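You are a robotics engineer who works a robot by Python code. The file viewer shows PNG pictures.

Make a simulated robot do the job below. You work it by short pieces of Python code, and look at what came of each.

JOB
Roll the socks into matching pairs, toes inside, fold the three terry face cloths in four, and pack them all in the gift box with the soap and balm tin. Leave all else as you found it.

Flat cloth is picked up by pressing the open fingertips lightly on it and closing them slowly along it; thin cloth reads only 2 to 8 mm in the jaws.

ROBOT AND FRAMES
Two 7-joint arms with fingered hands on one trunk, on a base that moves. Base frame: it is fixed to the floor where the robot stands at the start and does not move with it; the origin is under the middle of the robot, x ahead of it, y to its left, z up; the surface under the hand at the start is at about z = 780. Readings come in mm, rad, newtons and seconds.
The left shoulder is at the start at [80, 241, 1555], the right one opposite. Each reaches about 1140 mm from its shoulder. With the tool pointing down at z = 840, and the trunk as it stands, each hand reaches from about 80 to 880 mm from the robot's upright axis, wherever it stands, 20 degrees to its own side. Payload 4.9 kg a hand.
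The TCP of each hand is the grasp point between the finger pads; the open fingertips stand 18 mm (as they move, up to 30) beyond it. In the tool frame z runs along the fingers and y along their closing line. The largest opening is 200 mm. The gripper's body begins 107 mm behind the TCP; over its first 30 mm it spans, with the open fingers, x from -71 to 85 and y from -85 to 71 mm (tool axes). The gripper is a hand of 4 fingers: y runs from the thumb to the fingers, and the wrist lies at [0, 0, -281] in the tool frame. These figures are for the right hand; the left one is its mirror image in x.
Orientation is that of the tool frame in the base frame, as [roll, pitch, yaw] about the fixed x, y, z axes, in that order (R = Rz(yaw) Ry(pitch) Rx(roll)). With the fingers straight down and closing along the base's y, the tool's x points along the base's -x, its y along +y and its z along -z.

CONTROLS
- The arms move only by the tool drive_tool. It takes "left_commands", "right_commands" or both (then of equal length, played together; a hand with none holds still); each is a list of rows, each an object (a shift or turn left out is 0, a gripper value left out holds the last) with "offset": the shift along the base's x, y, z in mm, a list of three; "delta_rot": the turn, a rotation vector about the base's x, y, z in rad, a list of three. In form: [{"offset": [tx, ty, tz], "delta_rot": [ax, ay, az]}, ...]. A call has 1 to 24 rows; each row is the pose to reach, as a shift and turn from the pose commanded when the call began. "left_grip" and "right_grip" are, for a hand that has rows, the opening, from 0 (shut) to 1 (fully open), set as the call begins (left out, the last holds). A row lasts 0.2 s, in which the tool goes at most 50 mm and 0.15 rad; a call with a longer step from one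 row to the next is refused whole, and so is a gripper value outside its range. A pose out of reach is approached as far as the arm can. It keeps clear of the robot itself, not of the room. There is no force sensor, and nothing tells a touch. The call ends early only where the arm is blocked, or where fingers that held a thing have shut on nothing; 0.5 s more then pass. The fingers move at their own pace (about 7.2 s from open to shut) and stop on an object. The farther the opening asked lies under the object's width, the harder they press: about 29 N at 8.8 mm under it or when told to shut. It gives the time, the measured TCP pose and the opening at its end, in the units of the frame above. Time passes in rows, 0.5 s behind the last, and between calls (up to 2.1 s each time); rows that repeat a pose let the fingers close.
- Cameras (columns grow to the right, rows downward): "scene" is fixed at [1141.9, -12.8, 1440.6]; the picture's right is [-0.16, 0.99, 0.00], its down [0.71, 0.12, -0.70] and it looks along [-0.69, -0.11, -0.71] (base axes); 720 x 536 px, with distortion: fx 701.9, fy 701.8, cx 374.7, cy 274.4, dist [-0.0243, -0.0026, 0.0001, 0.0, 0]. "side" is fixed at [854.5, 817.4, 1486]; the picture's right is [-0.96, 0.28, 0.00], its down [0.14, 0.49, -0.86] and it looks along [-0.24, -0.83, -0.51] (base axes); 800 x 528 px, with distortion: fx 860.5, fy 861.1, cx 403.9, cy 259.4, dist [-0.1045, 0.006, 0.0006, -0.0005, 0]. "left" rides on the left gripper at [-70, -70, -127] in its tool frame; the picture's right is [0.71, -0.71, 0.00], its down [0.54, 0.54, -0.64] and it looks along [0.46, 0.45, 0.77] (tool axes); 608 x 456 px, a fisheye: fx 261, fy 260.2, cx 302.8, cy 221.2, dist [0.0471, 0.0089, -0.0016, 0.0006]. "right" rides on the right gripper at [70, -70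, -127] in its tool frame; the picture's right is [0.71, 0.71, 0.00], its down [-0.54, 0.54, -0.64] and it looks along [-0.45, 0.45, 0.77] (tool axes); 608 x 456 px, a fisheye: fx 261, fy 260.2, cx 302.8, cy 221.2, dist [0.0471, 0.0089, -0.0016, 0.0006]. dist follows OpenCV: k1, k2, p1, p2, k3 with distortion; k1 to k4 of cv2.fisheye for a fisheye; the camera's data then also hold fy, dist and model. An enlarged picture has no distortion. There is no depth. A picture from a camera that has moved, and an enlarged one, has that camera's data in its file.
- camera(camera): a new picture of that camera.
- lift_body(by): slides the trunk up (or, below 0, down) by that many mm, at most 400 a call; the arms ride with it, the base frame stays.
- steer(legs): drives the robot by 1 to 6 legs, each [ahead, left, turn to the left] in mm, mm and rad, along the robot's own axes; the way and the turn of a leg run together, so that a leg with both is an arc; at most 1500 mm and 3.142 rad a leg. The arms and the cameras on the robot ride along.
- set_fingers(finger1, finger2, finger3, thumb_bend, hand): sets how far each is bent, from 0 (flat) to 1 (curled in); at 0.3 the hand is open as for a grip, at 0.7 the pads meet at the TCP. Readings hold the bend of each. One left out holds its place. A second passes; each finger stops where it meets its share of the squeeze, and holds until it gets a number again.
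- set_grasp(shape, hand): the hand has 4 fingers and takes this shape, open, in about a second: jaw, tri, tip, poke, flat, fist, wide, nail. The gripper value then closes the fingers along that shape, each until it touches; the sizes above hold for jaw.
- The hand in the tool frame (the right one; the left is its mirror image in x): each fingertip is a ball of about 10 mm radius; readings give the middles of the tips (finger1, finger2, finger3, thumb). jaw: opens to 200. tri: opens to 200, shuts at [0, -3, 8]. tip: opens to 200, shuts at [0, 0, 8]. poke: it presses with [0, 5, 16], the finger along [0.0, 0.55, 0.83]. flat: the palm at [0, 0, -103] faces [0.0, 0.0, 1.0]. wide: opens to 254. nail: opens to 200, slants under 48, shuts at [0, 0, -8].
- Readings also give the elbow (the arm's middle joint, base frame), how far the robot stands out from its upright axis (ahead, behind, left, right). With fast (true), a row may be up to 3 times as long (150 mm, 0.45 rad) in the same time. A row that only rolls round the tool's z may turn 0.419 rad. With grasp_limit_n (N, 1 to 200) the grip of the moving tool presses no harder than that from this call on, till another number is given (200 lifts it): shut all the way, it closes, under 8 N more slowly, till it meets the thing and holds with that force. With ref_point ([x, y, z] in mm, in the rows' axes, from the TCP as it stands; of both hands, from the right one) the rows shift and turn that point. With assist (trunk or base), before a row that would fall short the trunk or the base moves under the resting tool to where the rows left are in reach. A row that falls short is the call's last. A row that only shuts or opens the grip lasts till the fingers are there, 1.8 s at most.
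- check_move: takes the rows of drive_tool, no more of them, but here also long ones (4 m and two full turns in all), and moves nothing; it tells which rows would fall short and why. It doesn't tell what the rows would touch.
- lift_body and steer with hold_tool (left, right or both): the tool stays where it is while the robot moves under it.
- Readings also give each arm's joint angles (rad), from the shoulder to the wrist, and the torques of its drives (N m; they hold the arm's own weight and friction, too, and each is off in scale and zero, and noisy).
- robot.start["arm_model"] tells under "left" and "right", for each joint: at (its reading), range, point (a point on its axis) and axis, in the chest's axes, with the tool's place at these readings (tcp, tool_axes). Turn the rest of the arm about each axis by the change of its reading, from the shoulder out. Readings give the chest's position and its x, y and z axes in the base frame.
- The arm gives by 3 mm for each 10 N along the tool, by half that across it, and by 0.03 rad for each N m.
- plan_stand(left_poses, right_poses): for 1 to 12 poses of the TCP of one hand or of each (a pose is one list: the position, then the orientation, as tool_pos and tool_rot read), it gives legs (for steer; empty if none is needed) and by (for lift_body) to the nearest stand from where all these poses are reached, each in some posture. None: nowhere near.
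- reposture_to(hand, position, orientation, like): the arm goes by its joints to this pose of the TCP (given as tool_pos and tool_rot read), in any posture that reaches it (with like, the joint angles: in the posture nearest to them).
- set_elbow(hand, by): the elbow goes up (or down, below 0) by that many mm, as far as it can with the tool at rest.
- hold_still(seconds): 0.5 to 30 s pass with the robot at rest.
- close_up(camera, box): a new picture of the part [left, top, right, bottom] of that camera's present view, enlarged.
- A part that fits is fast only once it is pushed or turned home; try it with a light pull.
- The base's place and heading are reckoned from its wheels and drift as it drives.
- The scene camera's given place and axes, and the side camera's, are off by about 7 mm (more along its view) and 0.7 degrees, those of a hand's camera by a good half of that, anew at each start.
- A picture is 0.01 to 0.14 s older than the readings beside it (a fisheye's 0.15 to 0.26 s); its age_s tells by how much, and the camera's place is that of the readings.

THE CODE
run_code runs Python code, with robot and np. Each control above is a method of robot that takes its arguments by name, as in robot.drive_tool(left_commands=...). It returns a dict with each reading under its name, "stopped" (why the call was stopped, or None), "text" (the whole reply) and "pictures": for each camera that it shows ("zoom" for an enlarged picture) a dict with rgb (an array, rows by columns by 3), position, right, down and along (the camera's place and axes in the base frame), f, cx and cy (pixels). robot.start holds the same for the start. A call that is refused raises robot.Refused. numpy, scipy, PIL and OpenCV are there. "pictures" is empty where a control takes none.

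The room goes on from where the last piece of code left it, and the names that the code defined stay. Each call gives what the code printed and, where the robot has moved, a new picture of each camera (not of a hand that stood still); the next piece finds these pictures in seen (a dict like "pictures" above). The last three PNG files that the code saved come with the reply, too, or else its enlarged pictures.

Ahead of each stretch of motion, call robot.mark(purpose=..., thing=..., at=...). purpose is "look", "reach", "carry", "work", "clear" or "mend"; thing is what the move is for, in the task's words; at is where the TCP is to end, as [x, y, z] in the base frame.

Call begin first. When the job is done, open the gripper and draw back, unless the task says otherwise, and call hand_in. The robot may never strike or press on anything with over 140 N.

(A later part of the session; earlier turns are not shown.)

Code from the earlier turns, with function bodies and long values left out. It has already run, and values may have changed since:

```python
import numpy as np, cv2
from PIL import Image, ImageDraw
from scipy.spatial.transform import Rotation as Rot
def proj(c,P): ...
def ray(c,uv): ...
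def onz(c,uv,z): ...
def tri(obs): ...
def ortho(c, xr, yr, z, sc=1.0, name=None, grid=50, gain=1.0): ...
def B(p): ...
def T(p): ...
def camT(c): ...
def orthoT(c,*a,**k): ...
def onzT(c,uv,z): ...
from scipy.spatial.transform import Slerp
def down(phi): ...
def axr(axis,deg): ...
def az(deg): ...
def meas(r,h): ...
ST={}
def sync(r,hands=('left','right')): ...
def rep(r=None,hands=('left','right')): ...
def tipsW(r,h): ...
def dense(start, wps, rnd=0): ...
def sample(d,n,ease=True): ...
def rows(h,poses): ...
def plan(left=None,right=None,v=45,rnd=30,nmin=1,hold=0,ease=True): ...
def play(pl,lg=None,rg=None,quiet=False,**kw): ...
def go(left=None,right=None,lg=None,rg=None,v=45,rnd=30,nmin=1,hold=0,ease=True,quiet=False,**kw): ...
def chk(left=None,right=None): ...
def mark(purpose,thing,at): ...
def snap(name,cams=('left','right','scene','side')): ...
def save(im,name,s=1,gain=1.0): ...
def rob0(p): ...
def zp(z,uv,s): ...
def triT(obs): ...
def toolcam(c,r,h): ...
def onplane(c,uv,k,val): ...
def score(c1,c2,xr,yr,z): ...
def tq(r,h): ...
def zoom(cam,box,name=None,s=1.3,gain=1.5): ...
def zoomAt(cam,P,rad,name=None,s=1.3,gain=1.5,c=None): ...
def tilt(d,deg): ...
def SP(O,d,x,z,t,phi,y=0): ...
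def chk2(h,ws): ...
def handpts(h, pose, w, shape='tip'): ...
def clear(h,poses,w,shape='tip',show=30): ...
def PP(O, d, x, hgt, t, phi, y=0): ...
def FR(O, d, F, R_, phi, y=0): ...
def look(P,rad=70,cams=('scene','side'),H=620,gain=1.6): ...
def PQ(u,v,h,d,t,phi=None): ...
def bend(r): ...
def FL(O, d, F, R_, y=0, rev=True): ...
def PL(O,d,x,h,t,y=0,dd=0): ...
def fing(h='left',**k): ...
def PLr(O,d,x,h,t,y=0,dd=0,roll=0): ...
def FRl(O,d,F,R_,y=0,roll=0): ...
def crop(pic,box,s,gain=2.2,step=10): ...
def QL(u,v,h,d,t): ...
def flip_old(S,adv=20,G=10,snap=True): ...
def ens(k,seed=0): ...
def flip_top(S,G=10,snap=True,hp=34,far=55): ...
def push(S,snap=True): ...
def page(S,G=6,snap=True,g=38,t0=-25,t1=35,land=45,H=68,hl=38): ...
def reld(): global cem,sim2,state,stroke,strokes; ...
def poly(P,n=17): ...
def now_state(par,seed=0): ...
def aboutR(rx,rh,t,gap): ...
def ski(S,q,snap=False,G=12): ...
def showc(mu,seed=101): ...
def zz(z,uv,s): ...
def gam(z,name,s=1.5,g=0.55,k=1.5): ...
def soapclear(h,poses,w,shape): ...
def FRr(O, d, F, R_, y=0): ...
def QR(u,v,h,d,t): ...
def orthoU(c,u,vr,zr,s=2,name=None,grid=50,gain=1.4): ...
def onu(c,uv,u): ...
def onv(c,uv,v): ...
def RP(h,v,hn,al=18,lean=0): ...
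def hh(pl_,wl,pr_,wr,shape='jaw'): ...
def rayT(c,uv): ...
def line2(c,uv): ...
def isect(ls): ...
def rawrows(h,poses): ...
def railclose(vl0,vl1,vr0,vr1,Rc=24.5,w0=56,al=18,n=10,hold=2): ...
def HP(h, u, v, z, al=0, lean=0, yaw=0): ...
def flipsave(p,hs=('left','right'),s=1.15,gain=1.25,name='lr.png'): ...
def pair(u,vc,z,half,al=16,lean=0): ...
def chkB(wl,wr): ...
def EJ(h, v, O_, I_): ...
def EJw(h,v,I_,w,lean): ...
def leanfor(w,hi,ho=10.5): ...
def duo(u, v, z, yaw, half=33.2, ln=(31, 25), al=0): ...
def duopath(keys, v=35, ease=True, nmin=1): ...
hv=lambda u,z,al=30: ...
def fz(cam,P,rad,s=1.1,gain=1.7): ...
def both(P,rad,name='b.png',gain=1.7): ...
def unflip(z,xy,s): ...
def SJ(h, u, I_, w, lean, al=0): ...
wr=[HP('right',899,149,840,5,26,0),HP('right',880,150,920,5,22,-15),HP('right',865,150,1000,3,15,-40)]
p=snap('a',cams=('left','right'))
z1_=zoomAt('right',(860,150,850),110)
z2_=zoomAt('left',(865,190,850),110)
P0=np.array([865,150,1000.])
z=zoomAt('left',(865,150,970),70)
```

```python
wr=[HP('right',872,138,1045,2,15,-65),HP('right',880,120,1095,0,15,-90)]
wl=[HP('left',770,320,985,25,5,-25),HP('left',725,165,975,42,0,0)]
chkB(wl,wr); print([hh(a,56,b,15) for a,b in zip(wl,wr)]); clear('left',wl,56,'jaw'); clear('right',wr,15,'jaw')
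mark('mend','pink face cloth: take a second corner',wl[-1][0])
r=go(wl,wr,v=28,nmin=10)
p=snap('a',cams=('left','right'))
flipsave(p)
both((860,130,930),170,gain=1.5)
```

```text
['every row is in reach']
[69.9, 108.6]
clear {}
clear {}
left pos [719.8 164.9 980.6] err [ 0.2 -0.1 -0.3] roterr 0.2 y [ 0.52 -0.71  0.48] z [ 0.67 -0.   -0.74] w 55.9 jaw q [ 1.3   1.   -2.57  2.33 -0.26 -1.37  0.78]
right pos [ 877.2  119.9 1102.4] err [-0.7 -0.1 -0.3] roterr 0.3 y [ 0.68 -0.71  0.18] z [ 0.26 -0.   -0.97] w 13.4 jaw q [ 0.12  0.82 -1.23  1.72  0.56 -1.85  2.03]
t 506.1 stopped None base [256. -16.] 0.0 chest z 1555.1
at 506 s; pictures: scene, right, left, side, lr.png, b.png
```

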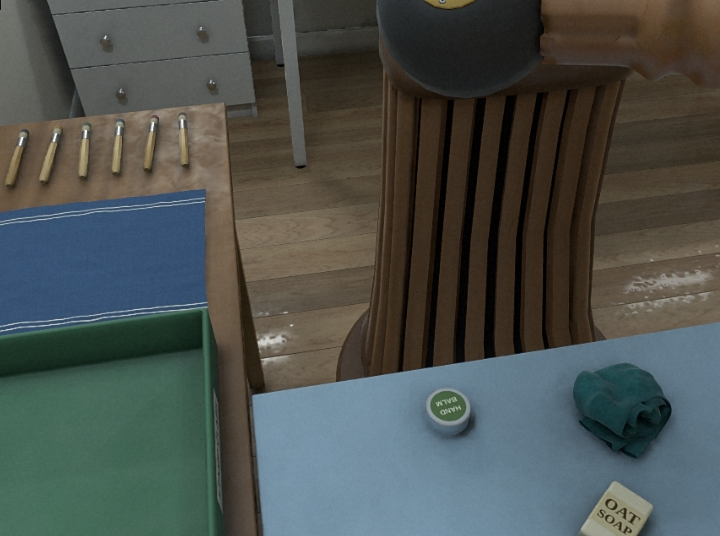

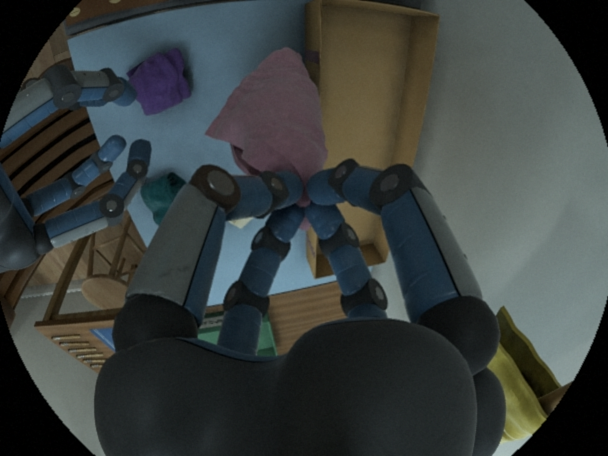

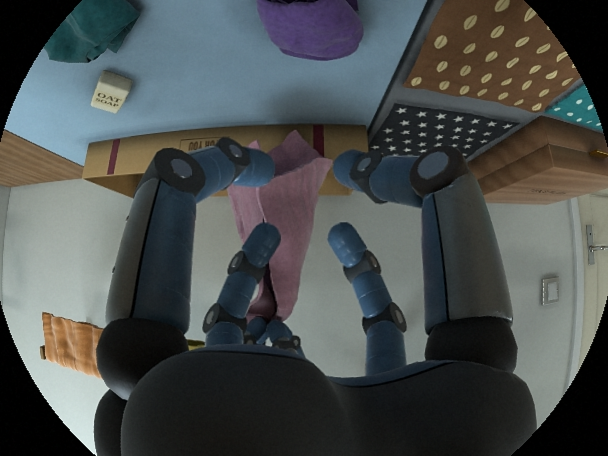

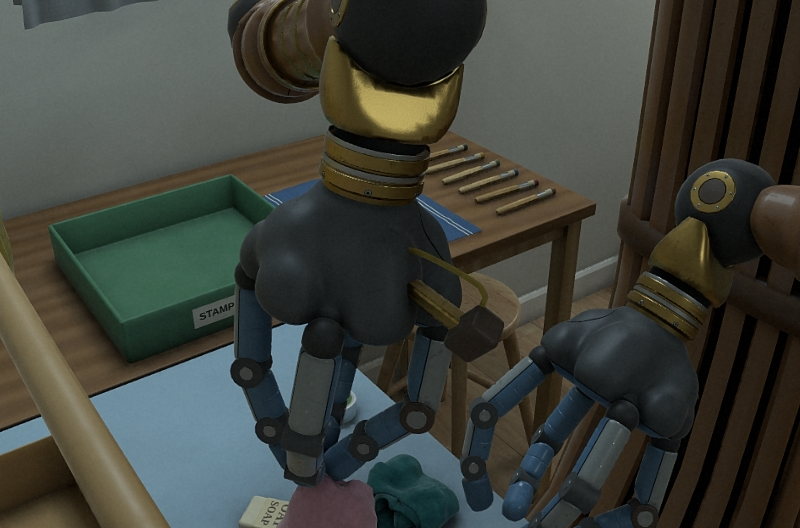

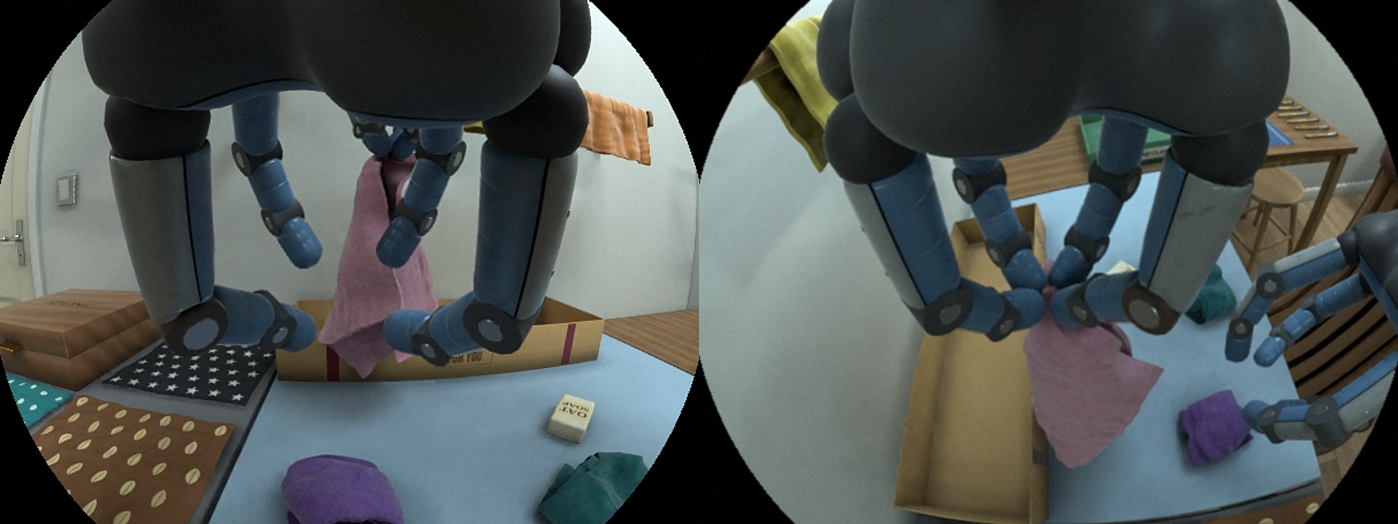

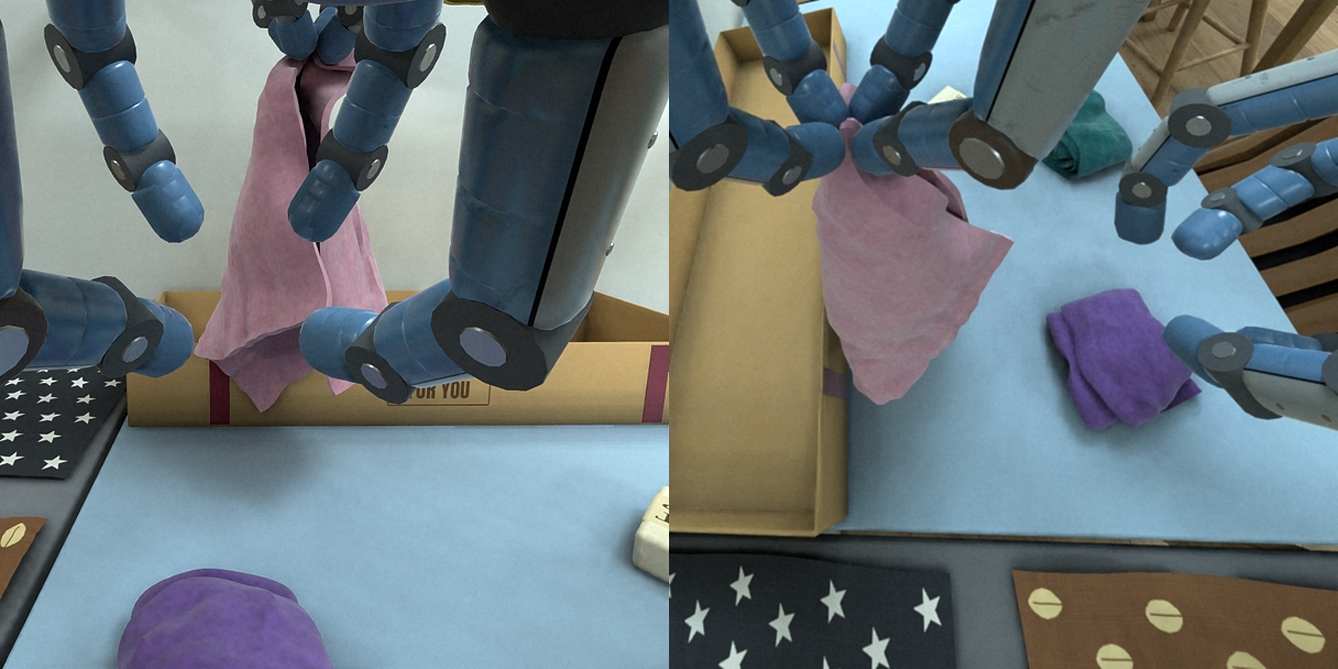

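```python
z1_=zoomAt('right',(840,140,935),75); z2_=zoomAt('left',(835,140,935),75)
for z,n in ((z1_,'rz.png'),(z2_,'lz.png')):
    Image.fromarray(np.clip(cv2.resize(z['rgb'][::-1,::-1],None,fx=1.4,fy=1.4,interpolation=cv2.INTER_CUBIC)*1.6,0,255).astype(np.uint8)).save(n)
```

```text
at 509 s; pictures: rz.png, lz.png
```

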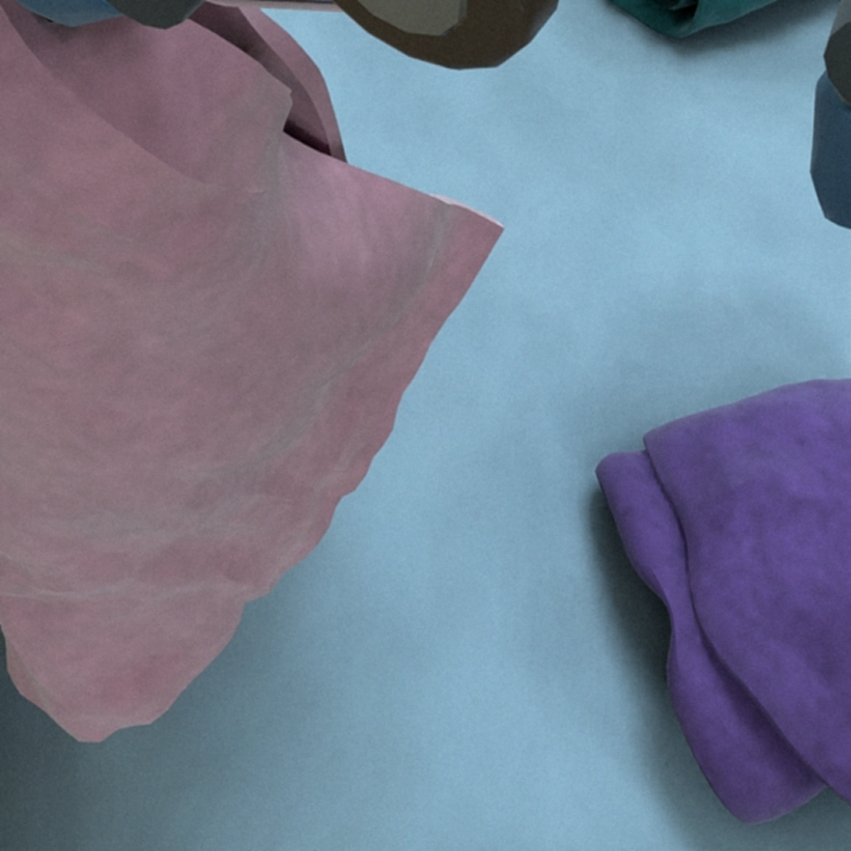

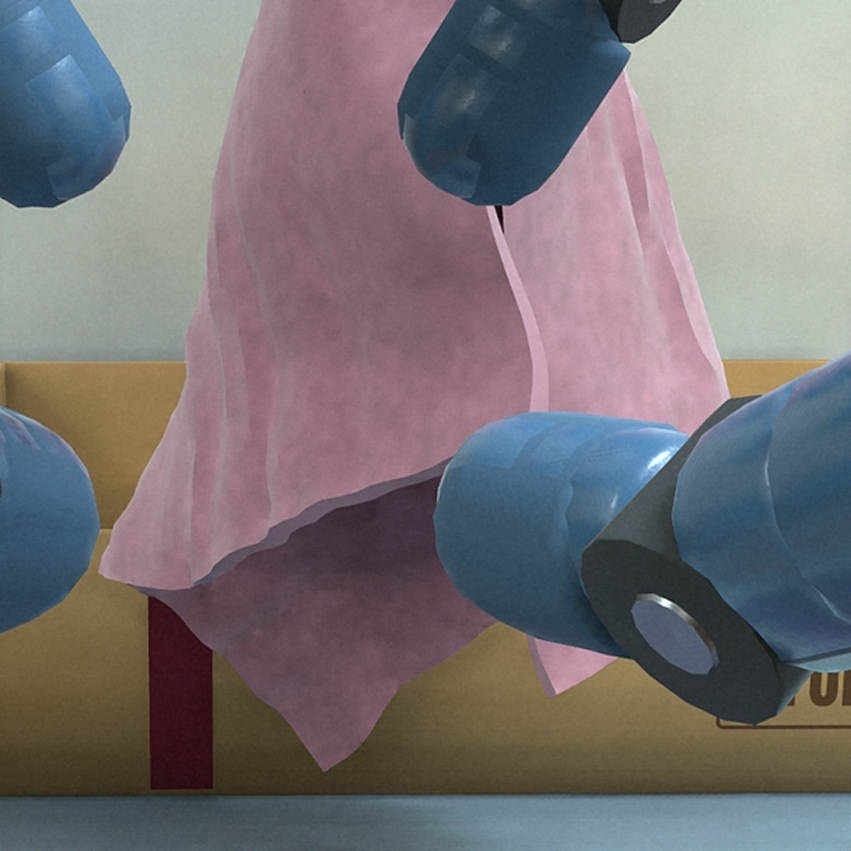

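```python
def curve3(c1,pts1,c2,pts2,s=1.4):
    # match points of an edge in picture 1 with a polyline of the same edge in picture 2
    P2=np.array(pts2,float); t=np.linspace(0,len(P2)-1,200); Q=np.stack([np.interp(t,np.arange(len(P2)),P2[:,i]) for i in (0,1)],1)
    for a in pts1:
        res=[triT([(c1,unflip(c1,a,s)),(c2,unflip(c2,q,s))]) for q in Q]
        i=int(np.argmin([max(x[1]) for x in res])); print(a,Q[i].round(),res[i])
curve3(z1_,[(503,228),(440,197),(345,162),(285,130)],z2_,[(515,450),(535,415),(541,375),(532,320),(510,260),(490,205),(480,150)])
print()
curve3(z1_,[(503,228),(465,292),(425,360),(385,440),(330,525)],z2_,[(530,430),(445,465),(370,490),(310,515),(265,542),(200,582)])
```

```text
(503, 228) [539. 389.] (array([806.6, 120.8, 944.7]), array([0., 0.]))
(440, 197) [481. 155.] (array([821.2, 128.4, 983. ]), array([0.9, 0.9]))
(345, 162) [480. 150.] (array([837.2, 123.4, 983.5]), array([4., 4.]))
(285, 130) [480. 150.] (array([847.6, 119.2, 983.8]), array([7., 7.]))

(503, 228) [530. 430.] (array([805.9, 120.5, 938.4]), array([1.8, 1.8]))
(465, 292) [483. 449.] (array([815.8, 128.6, 931.4]), array([0.1, 0.1]))
(425, 360) [414. 475.] (array([826.4, 139.5, 923.2]), array([0.1, 0.1]))
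(385, 440) [339. 503.] (array([837.6, 152.6, 914.1]), array([0., 0.]))
(330, 525) [270. 539.] (array([852.2, 165.8, 901.5]), array([0.1, 0.1]))
at 509 s; pictures: none, as the robot has not moved
```

```python
Pc=np.array([824,134,948.]); zt=HP('left',0,0,0,70,0,25)[1].apply([0,0,1]); print(zt)
Gl=HP('left',*Pc,70,0,25); Gp=HP('left',*(Pc-62*zt),66,0,22)
Rc=ST['right']
def lerpP(a,b,f): return (a[0]+(b[0]-a[0])*f, Slerp([0,1],Rot.concatenate([a[1],b[1]]))(f))
Lf=HP('left',835,222,1045,20,-12,-90); Rf=HP('right',835,62,1045,-12,12,-90)
def ballc(ps): return ps[0]+8*ps[1].apply([0,0,1])
TL=[];TR=[]
d0=Pc-ballc(Rc); d1=ballc(Lf)-ballc(Rf)
for f_ in np.linspace(0,1,13)[1:]:
    g=0.55*f_+0.45*(3*f_**2-2*f_**3)
    Rp=lerpP(Rc,Rf,g); d_=d0*(1-g)+d1*g; d_*= (158+2*g)/np.linalg.norm(d_)
    Ro=lerpP(Gl,Lf,g)[1]; c=ballc(Rp)+d_
    TL.append((c-8*Ro.apply([0,0,1]),Ro)); TR.append(Rp)
print([hh(a,10,b,14) for a,b in zip(TL,TR)], np.degrees((Lf[1]*Gl[1].inv()).magnitude()))
chkB([Gp,Gl]+TL,[Rc,Rc]+TR); clear('left',[Gp,Gl]+TL,44,'jaw')
```

```text
[ 0.85165074  0.39713126 -0.34202014]
[83.8, 83.6, 83.3, 79.2, 72.4, 67.0, 64.7, 64.4, 66.2, 69.0, 64.4, 60.6] 113.72794374876325
['left hand would fall short: row 1 (row 1: joint 3 at its end (1 is at the shoulder); short by 70.0 mm and 0.541 rad; another posture of the arm reaches the last pose; with assist the robot looks for a place from which the rows are in reach)']
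clear {}
at 509 s; pictures: scene, side
```

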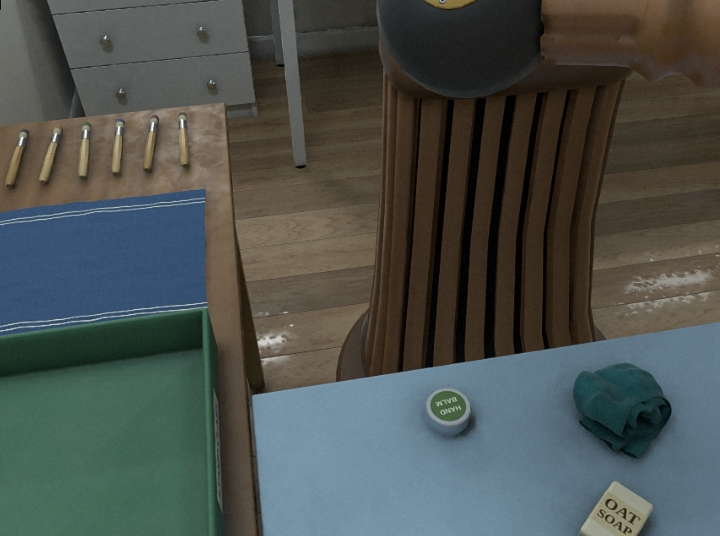

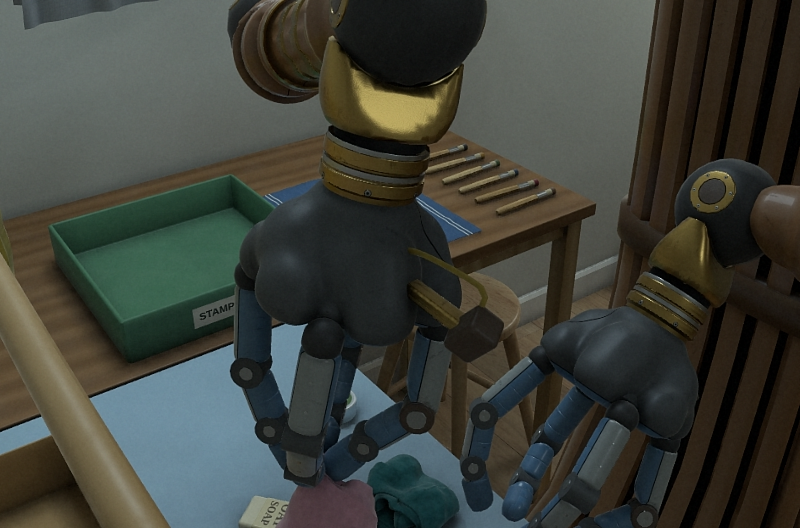

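```python
def tryL(wl):
    t=robot.check_move(left_commands=rawrows('left',wl))['text']; return [l[:150] for l in t.split('\n') if 'reach' in l or 'short' in l]
for al,yw in [(70,10),(70,0),(60,20),(60,10),(55,25),(50,25),(50,15),(65,-10)]:
    G=HP('left',*Pc,al,0,yw); z_=G[1].apply([0,0,1]); Gp_=HP('left',*(Pc-62*z_),al,0,yw)
    print(al,yw,tryL([Gp_,G]))
print(T(ST['r']['left_elbow']))
```

```text
70 10 ['left hand would fall short: row 1, 2 (row 1: joint 3 at its end (1 is at the shoulder); short by 57.0 mm and 0.506 rad; another posture of the arm rea']
70 0 ['left hand would fall short: row 1, 2 (row 1: joint 3 at its end (1 is at the shoulder); short by 50.0 mm and 0.489 rad; another posture of the arm rea']
60 20 ['every row is in reach']
60 10 ['left hand would fall short: row 1 (row 1: joint 3 at its end (1 is at the shoulder); short by 56.0 mm and 0.332 rad; another posture of the arm reache']
55 25 ['every row is in reach']
50 25 ['every row is in reach']
50 15 ['every row is in reach']
65 -10 ['left hand would fall short: row 1, 2 (row 1: joint 3 at its end (1 is at the shoulder); short by 45.0 mm and 0.436 rad; another posture of the arm rea']
[ 453.41416737  561.15647802 1284.        ]
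at 509 s; pictures: scene, side
```

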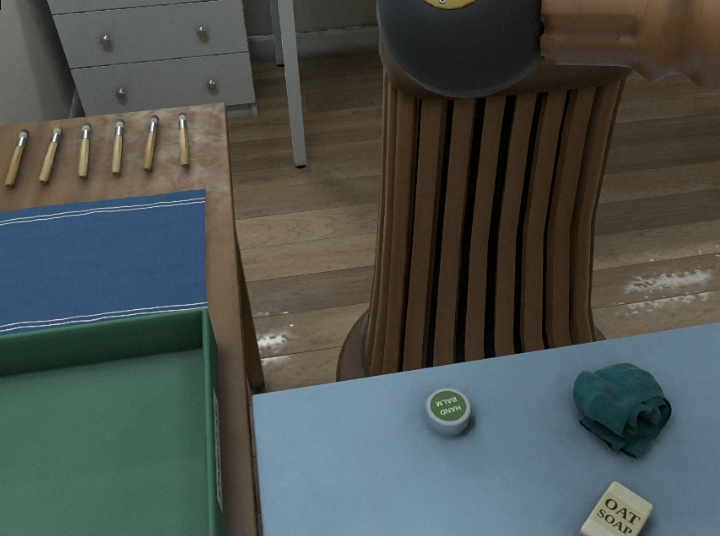

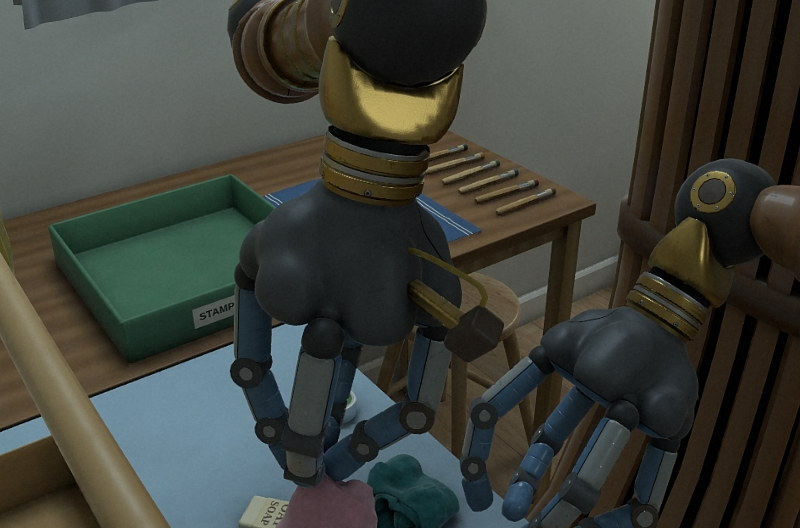

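```python
Pc=np.array([825,134,949.]); Gl=HP('left',*Pc,56,0,25); zt=Gl[1].apply([0,0,1]); Gp=HP('left',*(Pc-58*zt),53,0,22)
Lf=HP('left',835,222,1045,13,-12,-90); Rf=HP('right',835,62,1045,-9,12,-90)
def swing():
    TL=[];TR=[]; d0=Pc-ballc(Rc); d1=ballc(Lf)-ballc(Rf)
    for f_ in np.linspace(0,1,17)[1:]:
        g=0.6*f_+0.4*(3*f_**2-2*f_**3)
        Rp=lerpP(Rc,Rf,g); d_=d0*(1-g)+d1*g; d_*= (157+3*g)/np.linalg.norm(d_)
        Ro=lerpP(Gl,Lf,g)[1]; c=ballc(Rp)+d_
        TL.append((c-8*Ro.apply([0,0,1]),Ro)); TR.append(Rp)
    return TL,TR
TL,TR=swing(); print([hh(a,10,b,14) for a,b in zip(TL,TR)])
chkB([Gp,Gl]+TL,[Rc,Rc]+TR)
r=go([Gp,Gl],None,lg=44/200,v=20,nmin=7)
p=snap('a',cams=('left','right'))
both((822,132,948),70,gain=1.6)
```

```text
[65.0, 65.1, 65.5, 66.9, 63.5, 57.8, 51.9, 46.8, 45.4, 47.2, 50.5, 48.9, 45.1, 42.8, 41.3, 38.9]
['every row is in reach']
left pos [818.9 130.9 953.2] err [-0.  -0.3 -0.3] roterr 0.1 y [ 0.66 -0.47  0.59] z [ 0.75  0.35 -0.56] w 43.3 jaw q [ 1.15  0.58 -2.32  1.95 -0.56 -1.64  0.88]
t 511.9 stopped None base [257. -16.] 0.0 chest z 1555.1
at 512 s; pictures: scene, left, side, b.png
```

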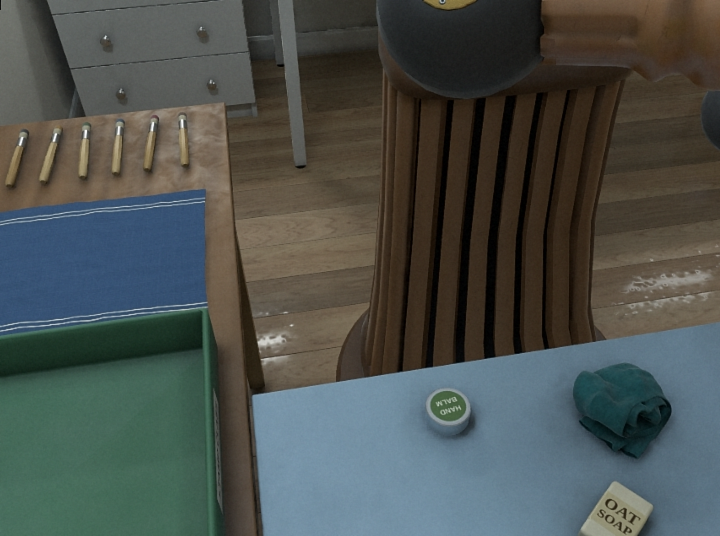

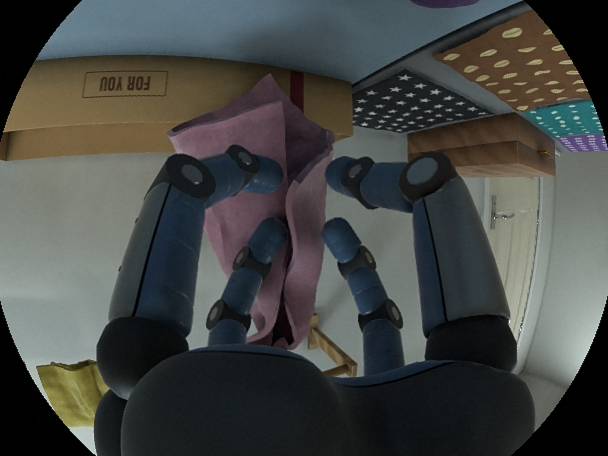

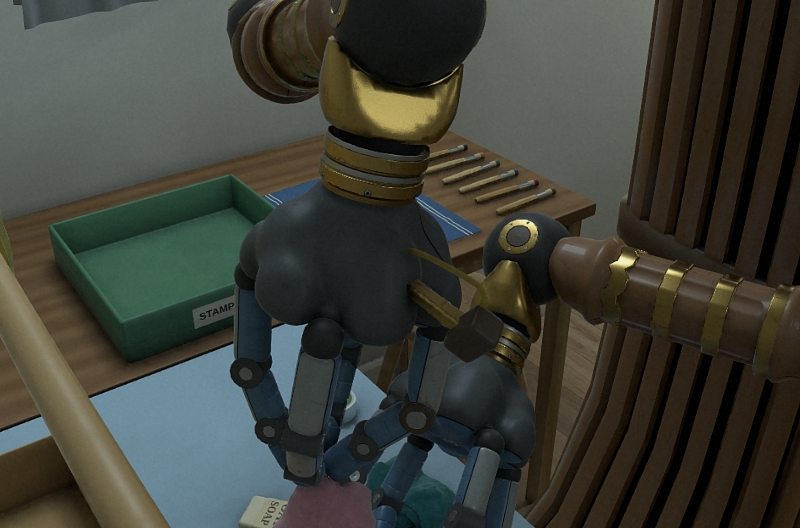

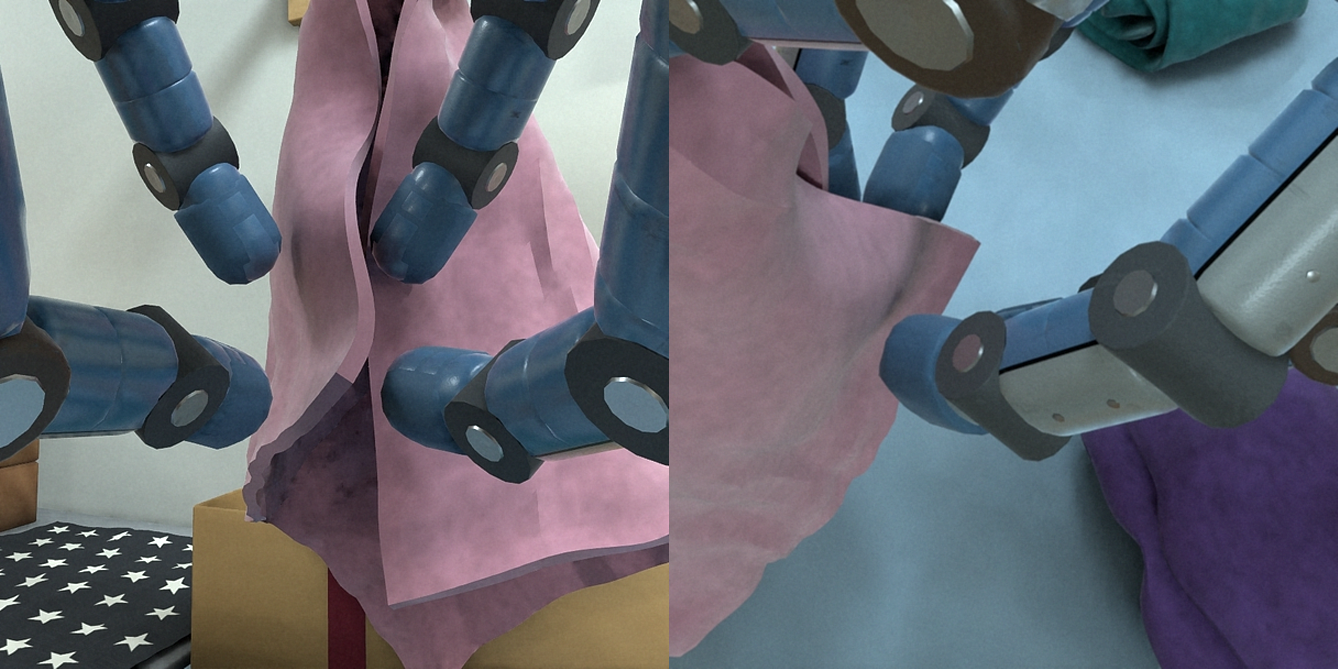

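```python
Pc=Pc-2*zt; Gl=HP('left',*Pc,56,0,25)
r=play({'left':[Gl]*8},lg=0,grasp_limit_n=10)
both((822,132,948),70,gain=1.6)
```

```text
left pos [817.5 130.4 954.8] err [-0.  -0.1  0.2] roterr 0.1 y [ 0.66 -0.47  0.59] z [ 0.75  0.35 -0.56] w 0.0 jaw q [ 1.15  0.58 -2.32  1.95 -0.56 -1.64  0.87]
t 515.2 stopped None base [257. -16.] 0.0 chest z 1555.1
at 515 s; pictures: scene, left, side, b.png
```

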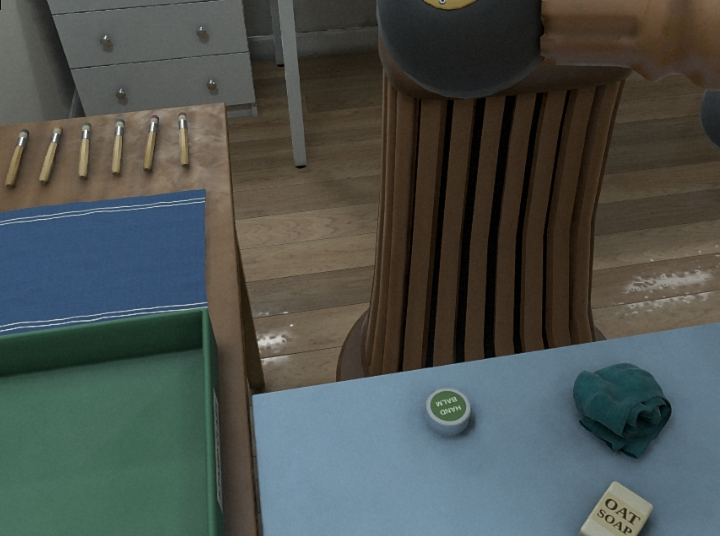

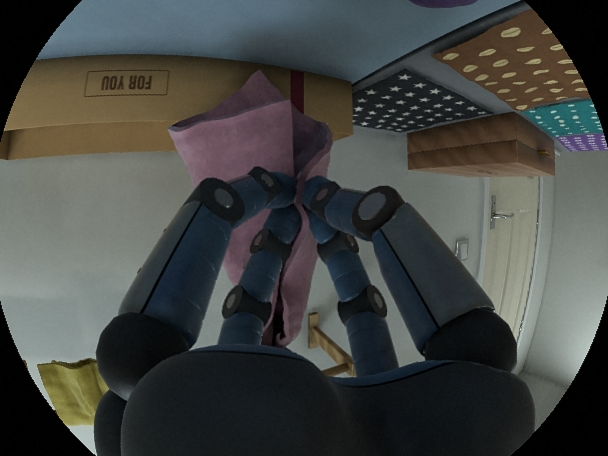

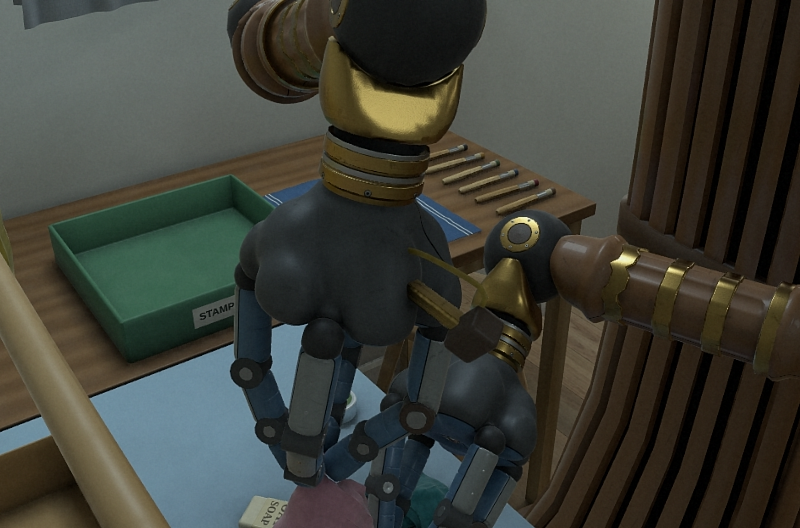

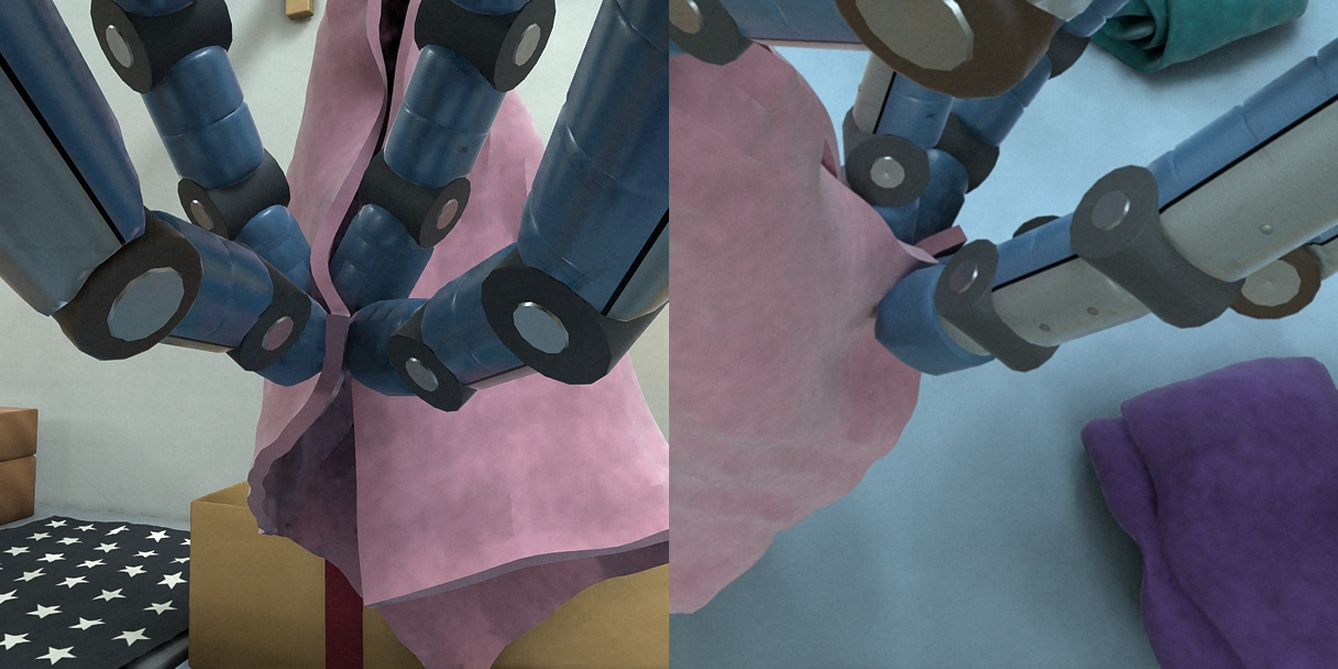

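```python
Lf=HP('left',835,222,1052,13,-12,-90); Rf=HP('right',835,62,1052,-9,12,-90)
TL,TR=swing()
mark('mend','pink face cloth: hold it by two corners',Lf[0])
r=play({'left':TL,'right':TR})
p=snap('a',cams=('left','right'))
flipsave(p)
both((840,140,950),170,gain=1.5)
```

```text
left pos [ 833.1  222.8 1059.4] err [-0.2 -0.9 -0.2] roterr 0.4 y [-0.69 -0.72  0.02] z [ 0.21 -0.23 -0.95] w 0.0 jaw q [ 0.72  1.92 -2.52  2.12  0.93 -0.35 -0.61]
right pos [ 832.6   59.8 1059.6] err [-0.8 -0.9 -0.1] roterr 0.3 y [ 0.69 -0.72  0.04] z [ 0.21  0.15 -0.97] w 13.4 jaw q [ 0.44  0.62 -1.35  1.93  0.52 -1.76  1.94]
t 519.7 stopped None base [256. -16.] 0.0 chest z 1554.7
at 520 s; pictures: scene, right, left, side, lr.png, b.png
```

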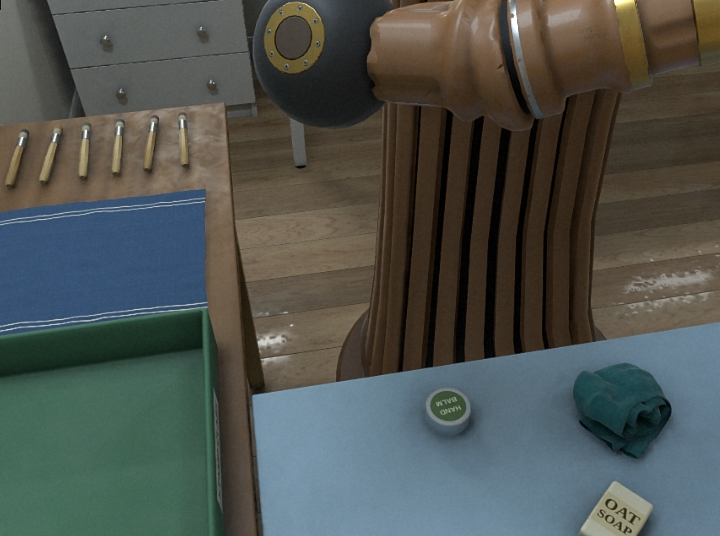

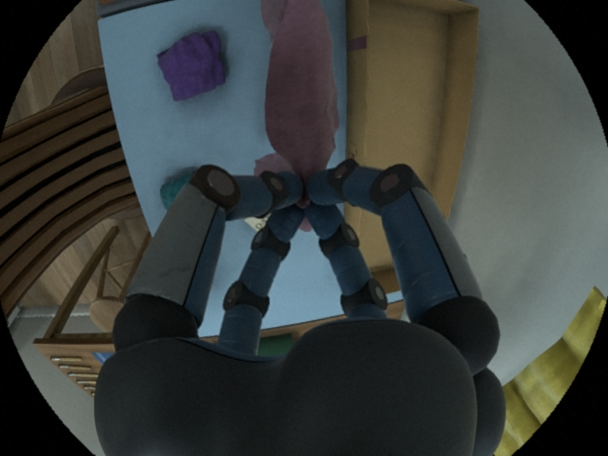

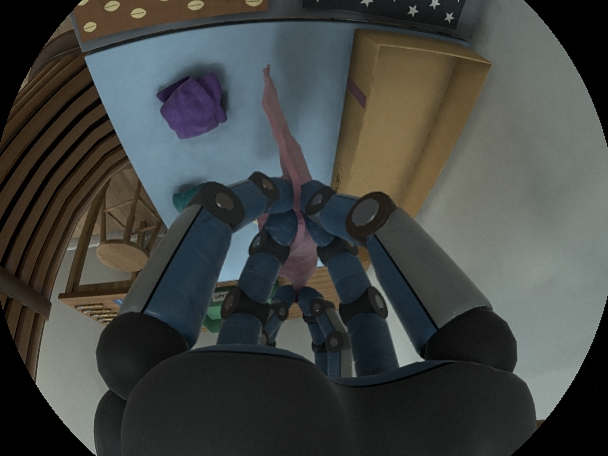

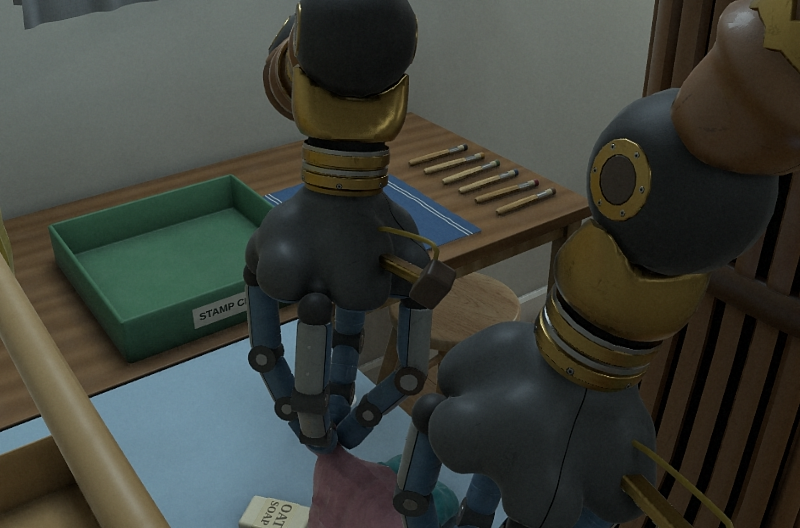

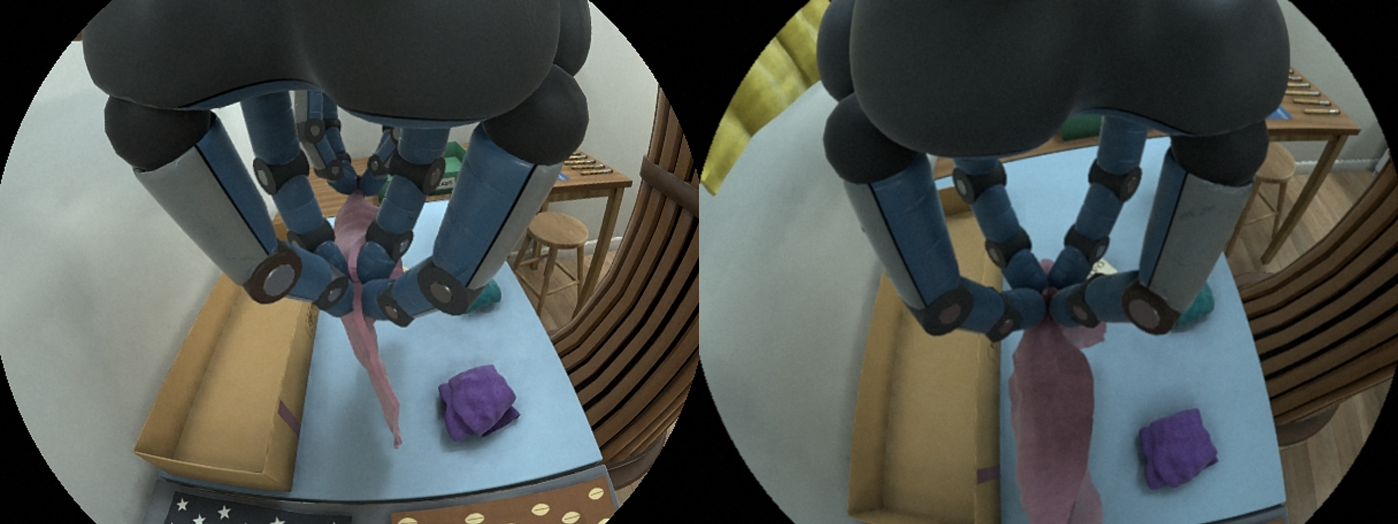

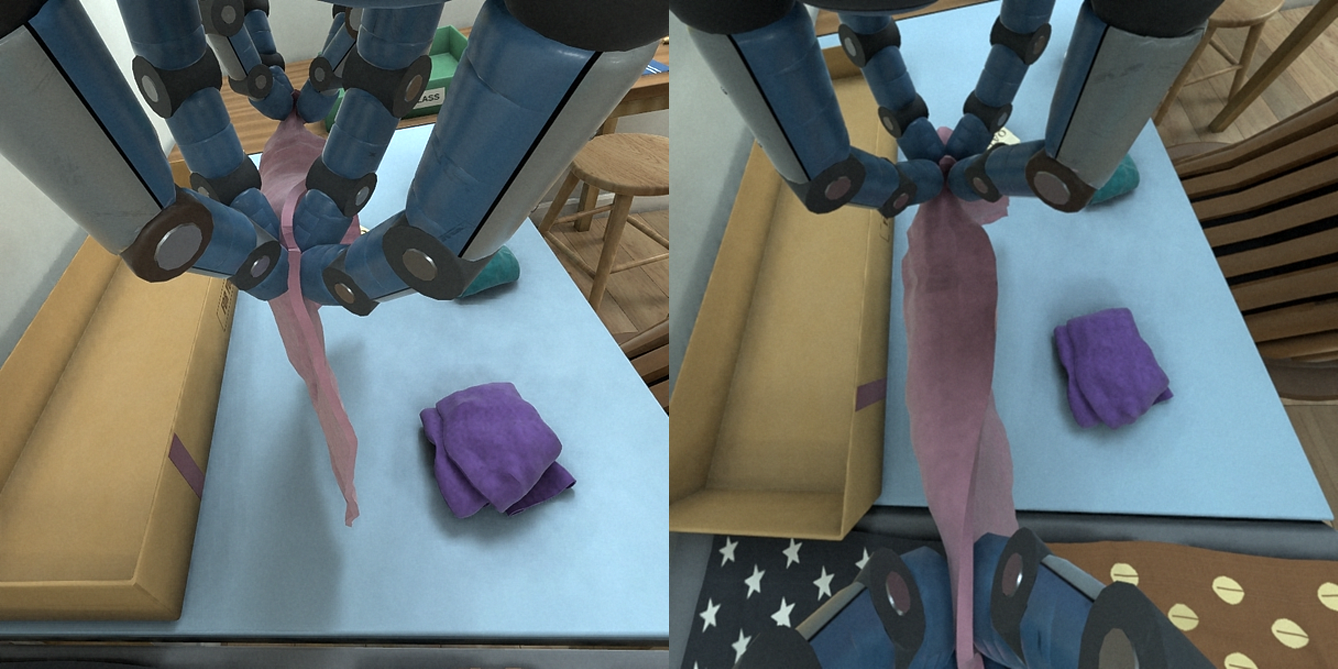

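```python
def two(u,z,tow,vl=232,vr=69,dr=(4,-6),ol=13,orr=9):
    return HP('left',u,vl,z,ol,-tow,-90),HP('right',u+dr[0],vr,z+dr[1],-orr,tow,-90)
pp=[two(803,1032,4),two(815,1004,-2),two(862,970,-6),two(910,935,-6),two(942,908,0)]
wl=[a for a,b in pp]; wr=[b for a,b in pp]
pe=[two(922,888,8),two(880,870,16),two(848,842,22),two(830,808,26,dr=(8,0))]
clear('left',wl+[a for a,b in pe],5,'jaw'); clear('right',wr+[b for a,b in pe],14,'jaw'); print([hh(a,5,b,14) for a,b in pp+pe])
chkB(wl+[a for a,b in pe],wr+[b for a,b in pe])
```

```text
clear {'purple': (-3.2, 8, 1), 'table': (11.7, 8, 2)}
clear {'boxF': (23.9, 5, 1), 'purple': (12.6, 8, 3), 'teal': (20.2, 8, 2), 'cloths': (-1.0, 4, 4), 'table': (10.4, 8, 2)}
[40.9, 40.3, 39.7, 39.7, 40.6, 40.9, 40.2, 38.1, 36.7]
['every row is in reach']
at 521 s; pictures: scene, side
```

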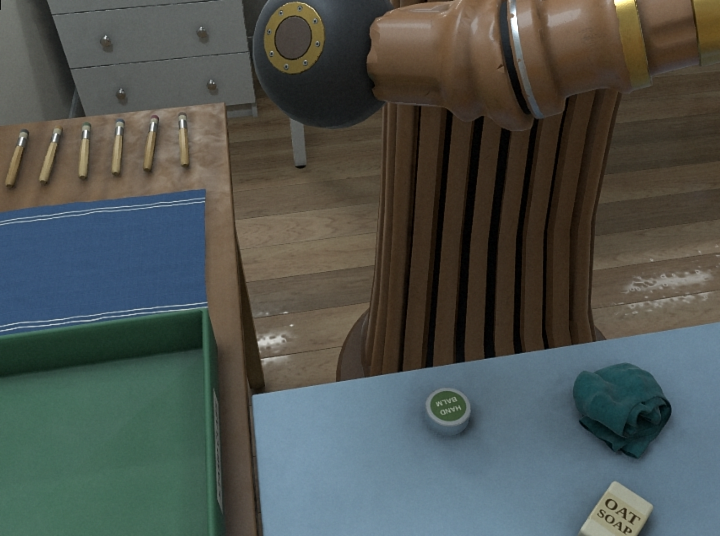

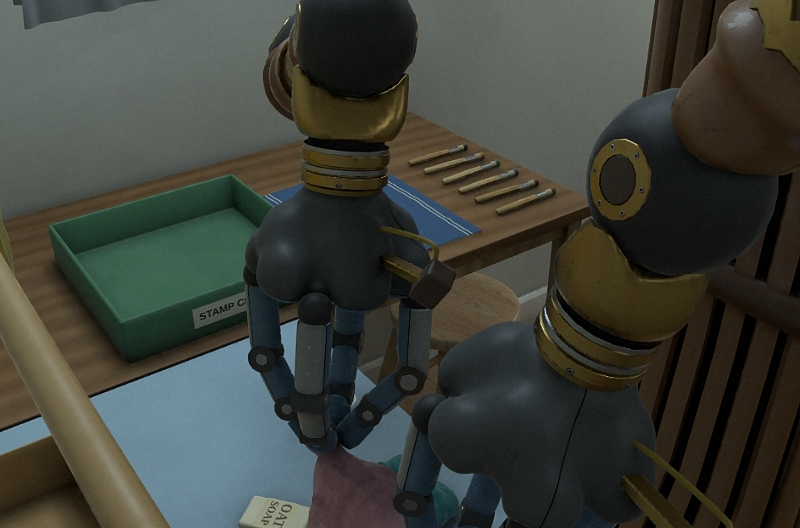

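```python
pp=[two(808,1034,4),two(820,1005,0),two(866,971,0),two(912,937,3),two(944,910,7)]
wl=[a for a,b in pp]; wr=[b for a,b in pp]
clear('left',wl,5,'jaw'); clear('right',wr,14,'jaw')
mark('work','pink face cloth: lay the lower half',wr[-1][0])
r=go(wl,wr,v=22,rnd=15,nmin=10)
p=snap('a',cams=('left','right'))
flipsave(p)
both((880,140,820),150,gain=1.5)
a=orthoT(p['left'],(770,980),(-30,280),785,2.5,'o1.png',20,1.4)
```

```text
clear {}
clear {}
left pos [942.6 234.2 917.8] err [-0.4  0.4  0.1] roterr 0.5 y [-0.7  -0.71  0.08] z [ 0.12 -0.23 -0.97] w 0.0 jaw q [ 0.8   1.4  -2.24  1.53  1.48 -0.65 -1.55]
right pos [946.5  66.9 912.1] err [-0.5 -0.9  0.3] roterr 0.2 y [ 0.7  -0.71 -0.02] z [ 0.12  0.15 -0.98] w 10.4 jaw q [ 0.24  0.7  -1.24  1.31  0.65 -1.38  1.71]
t 524.2 stopped None base [257. -16.] 0.0 chest z 1554.3
at 524 s; pictures: scene, right, left, side, lr.png, b.png, o1.png
```

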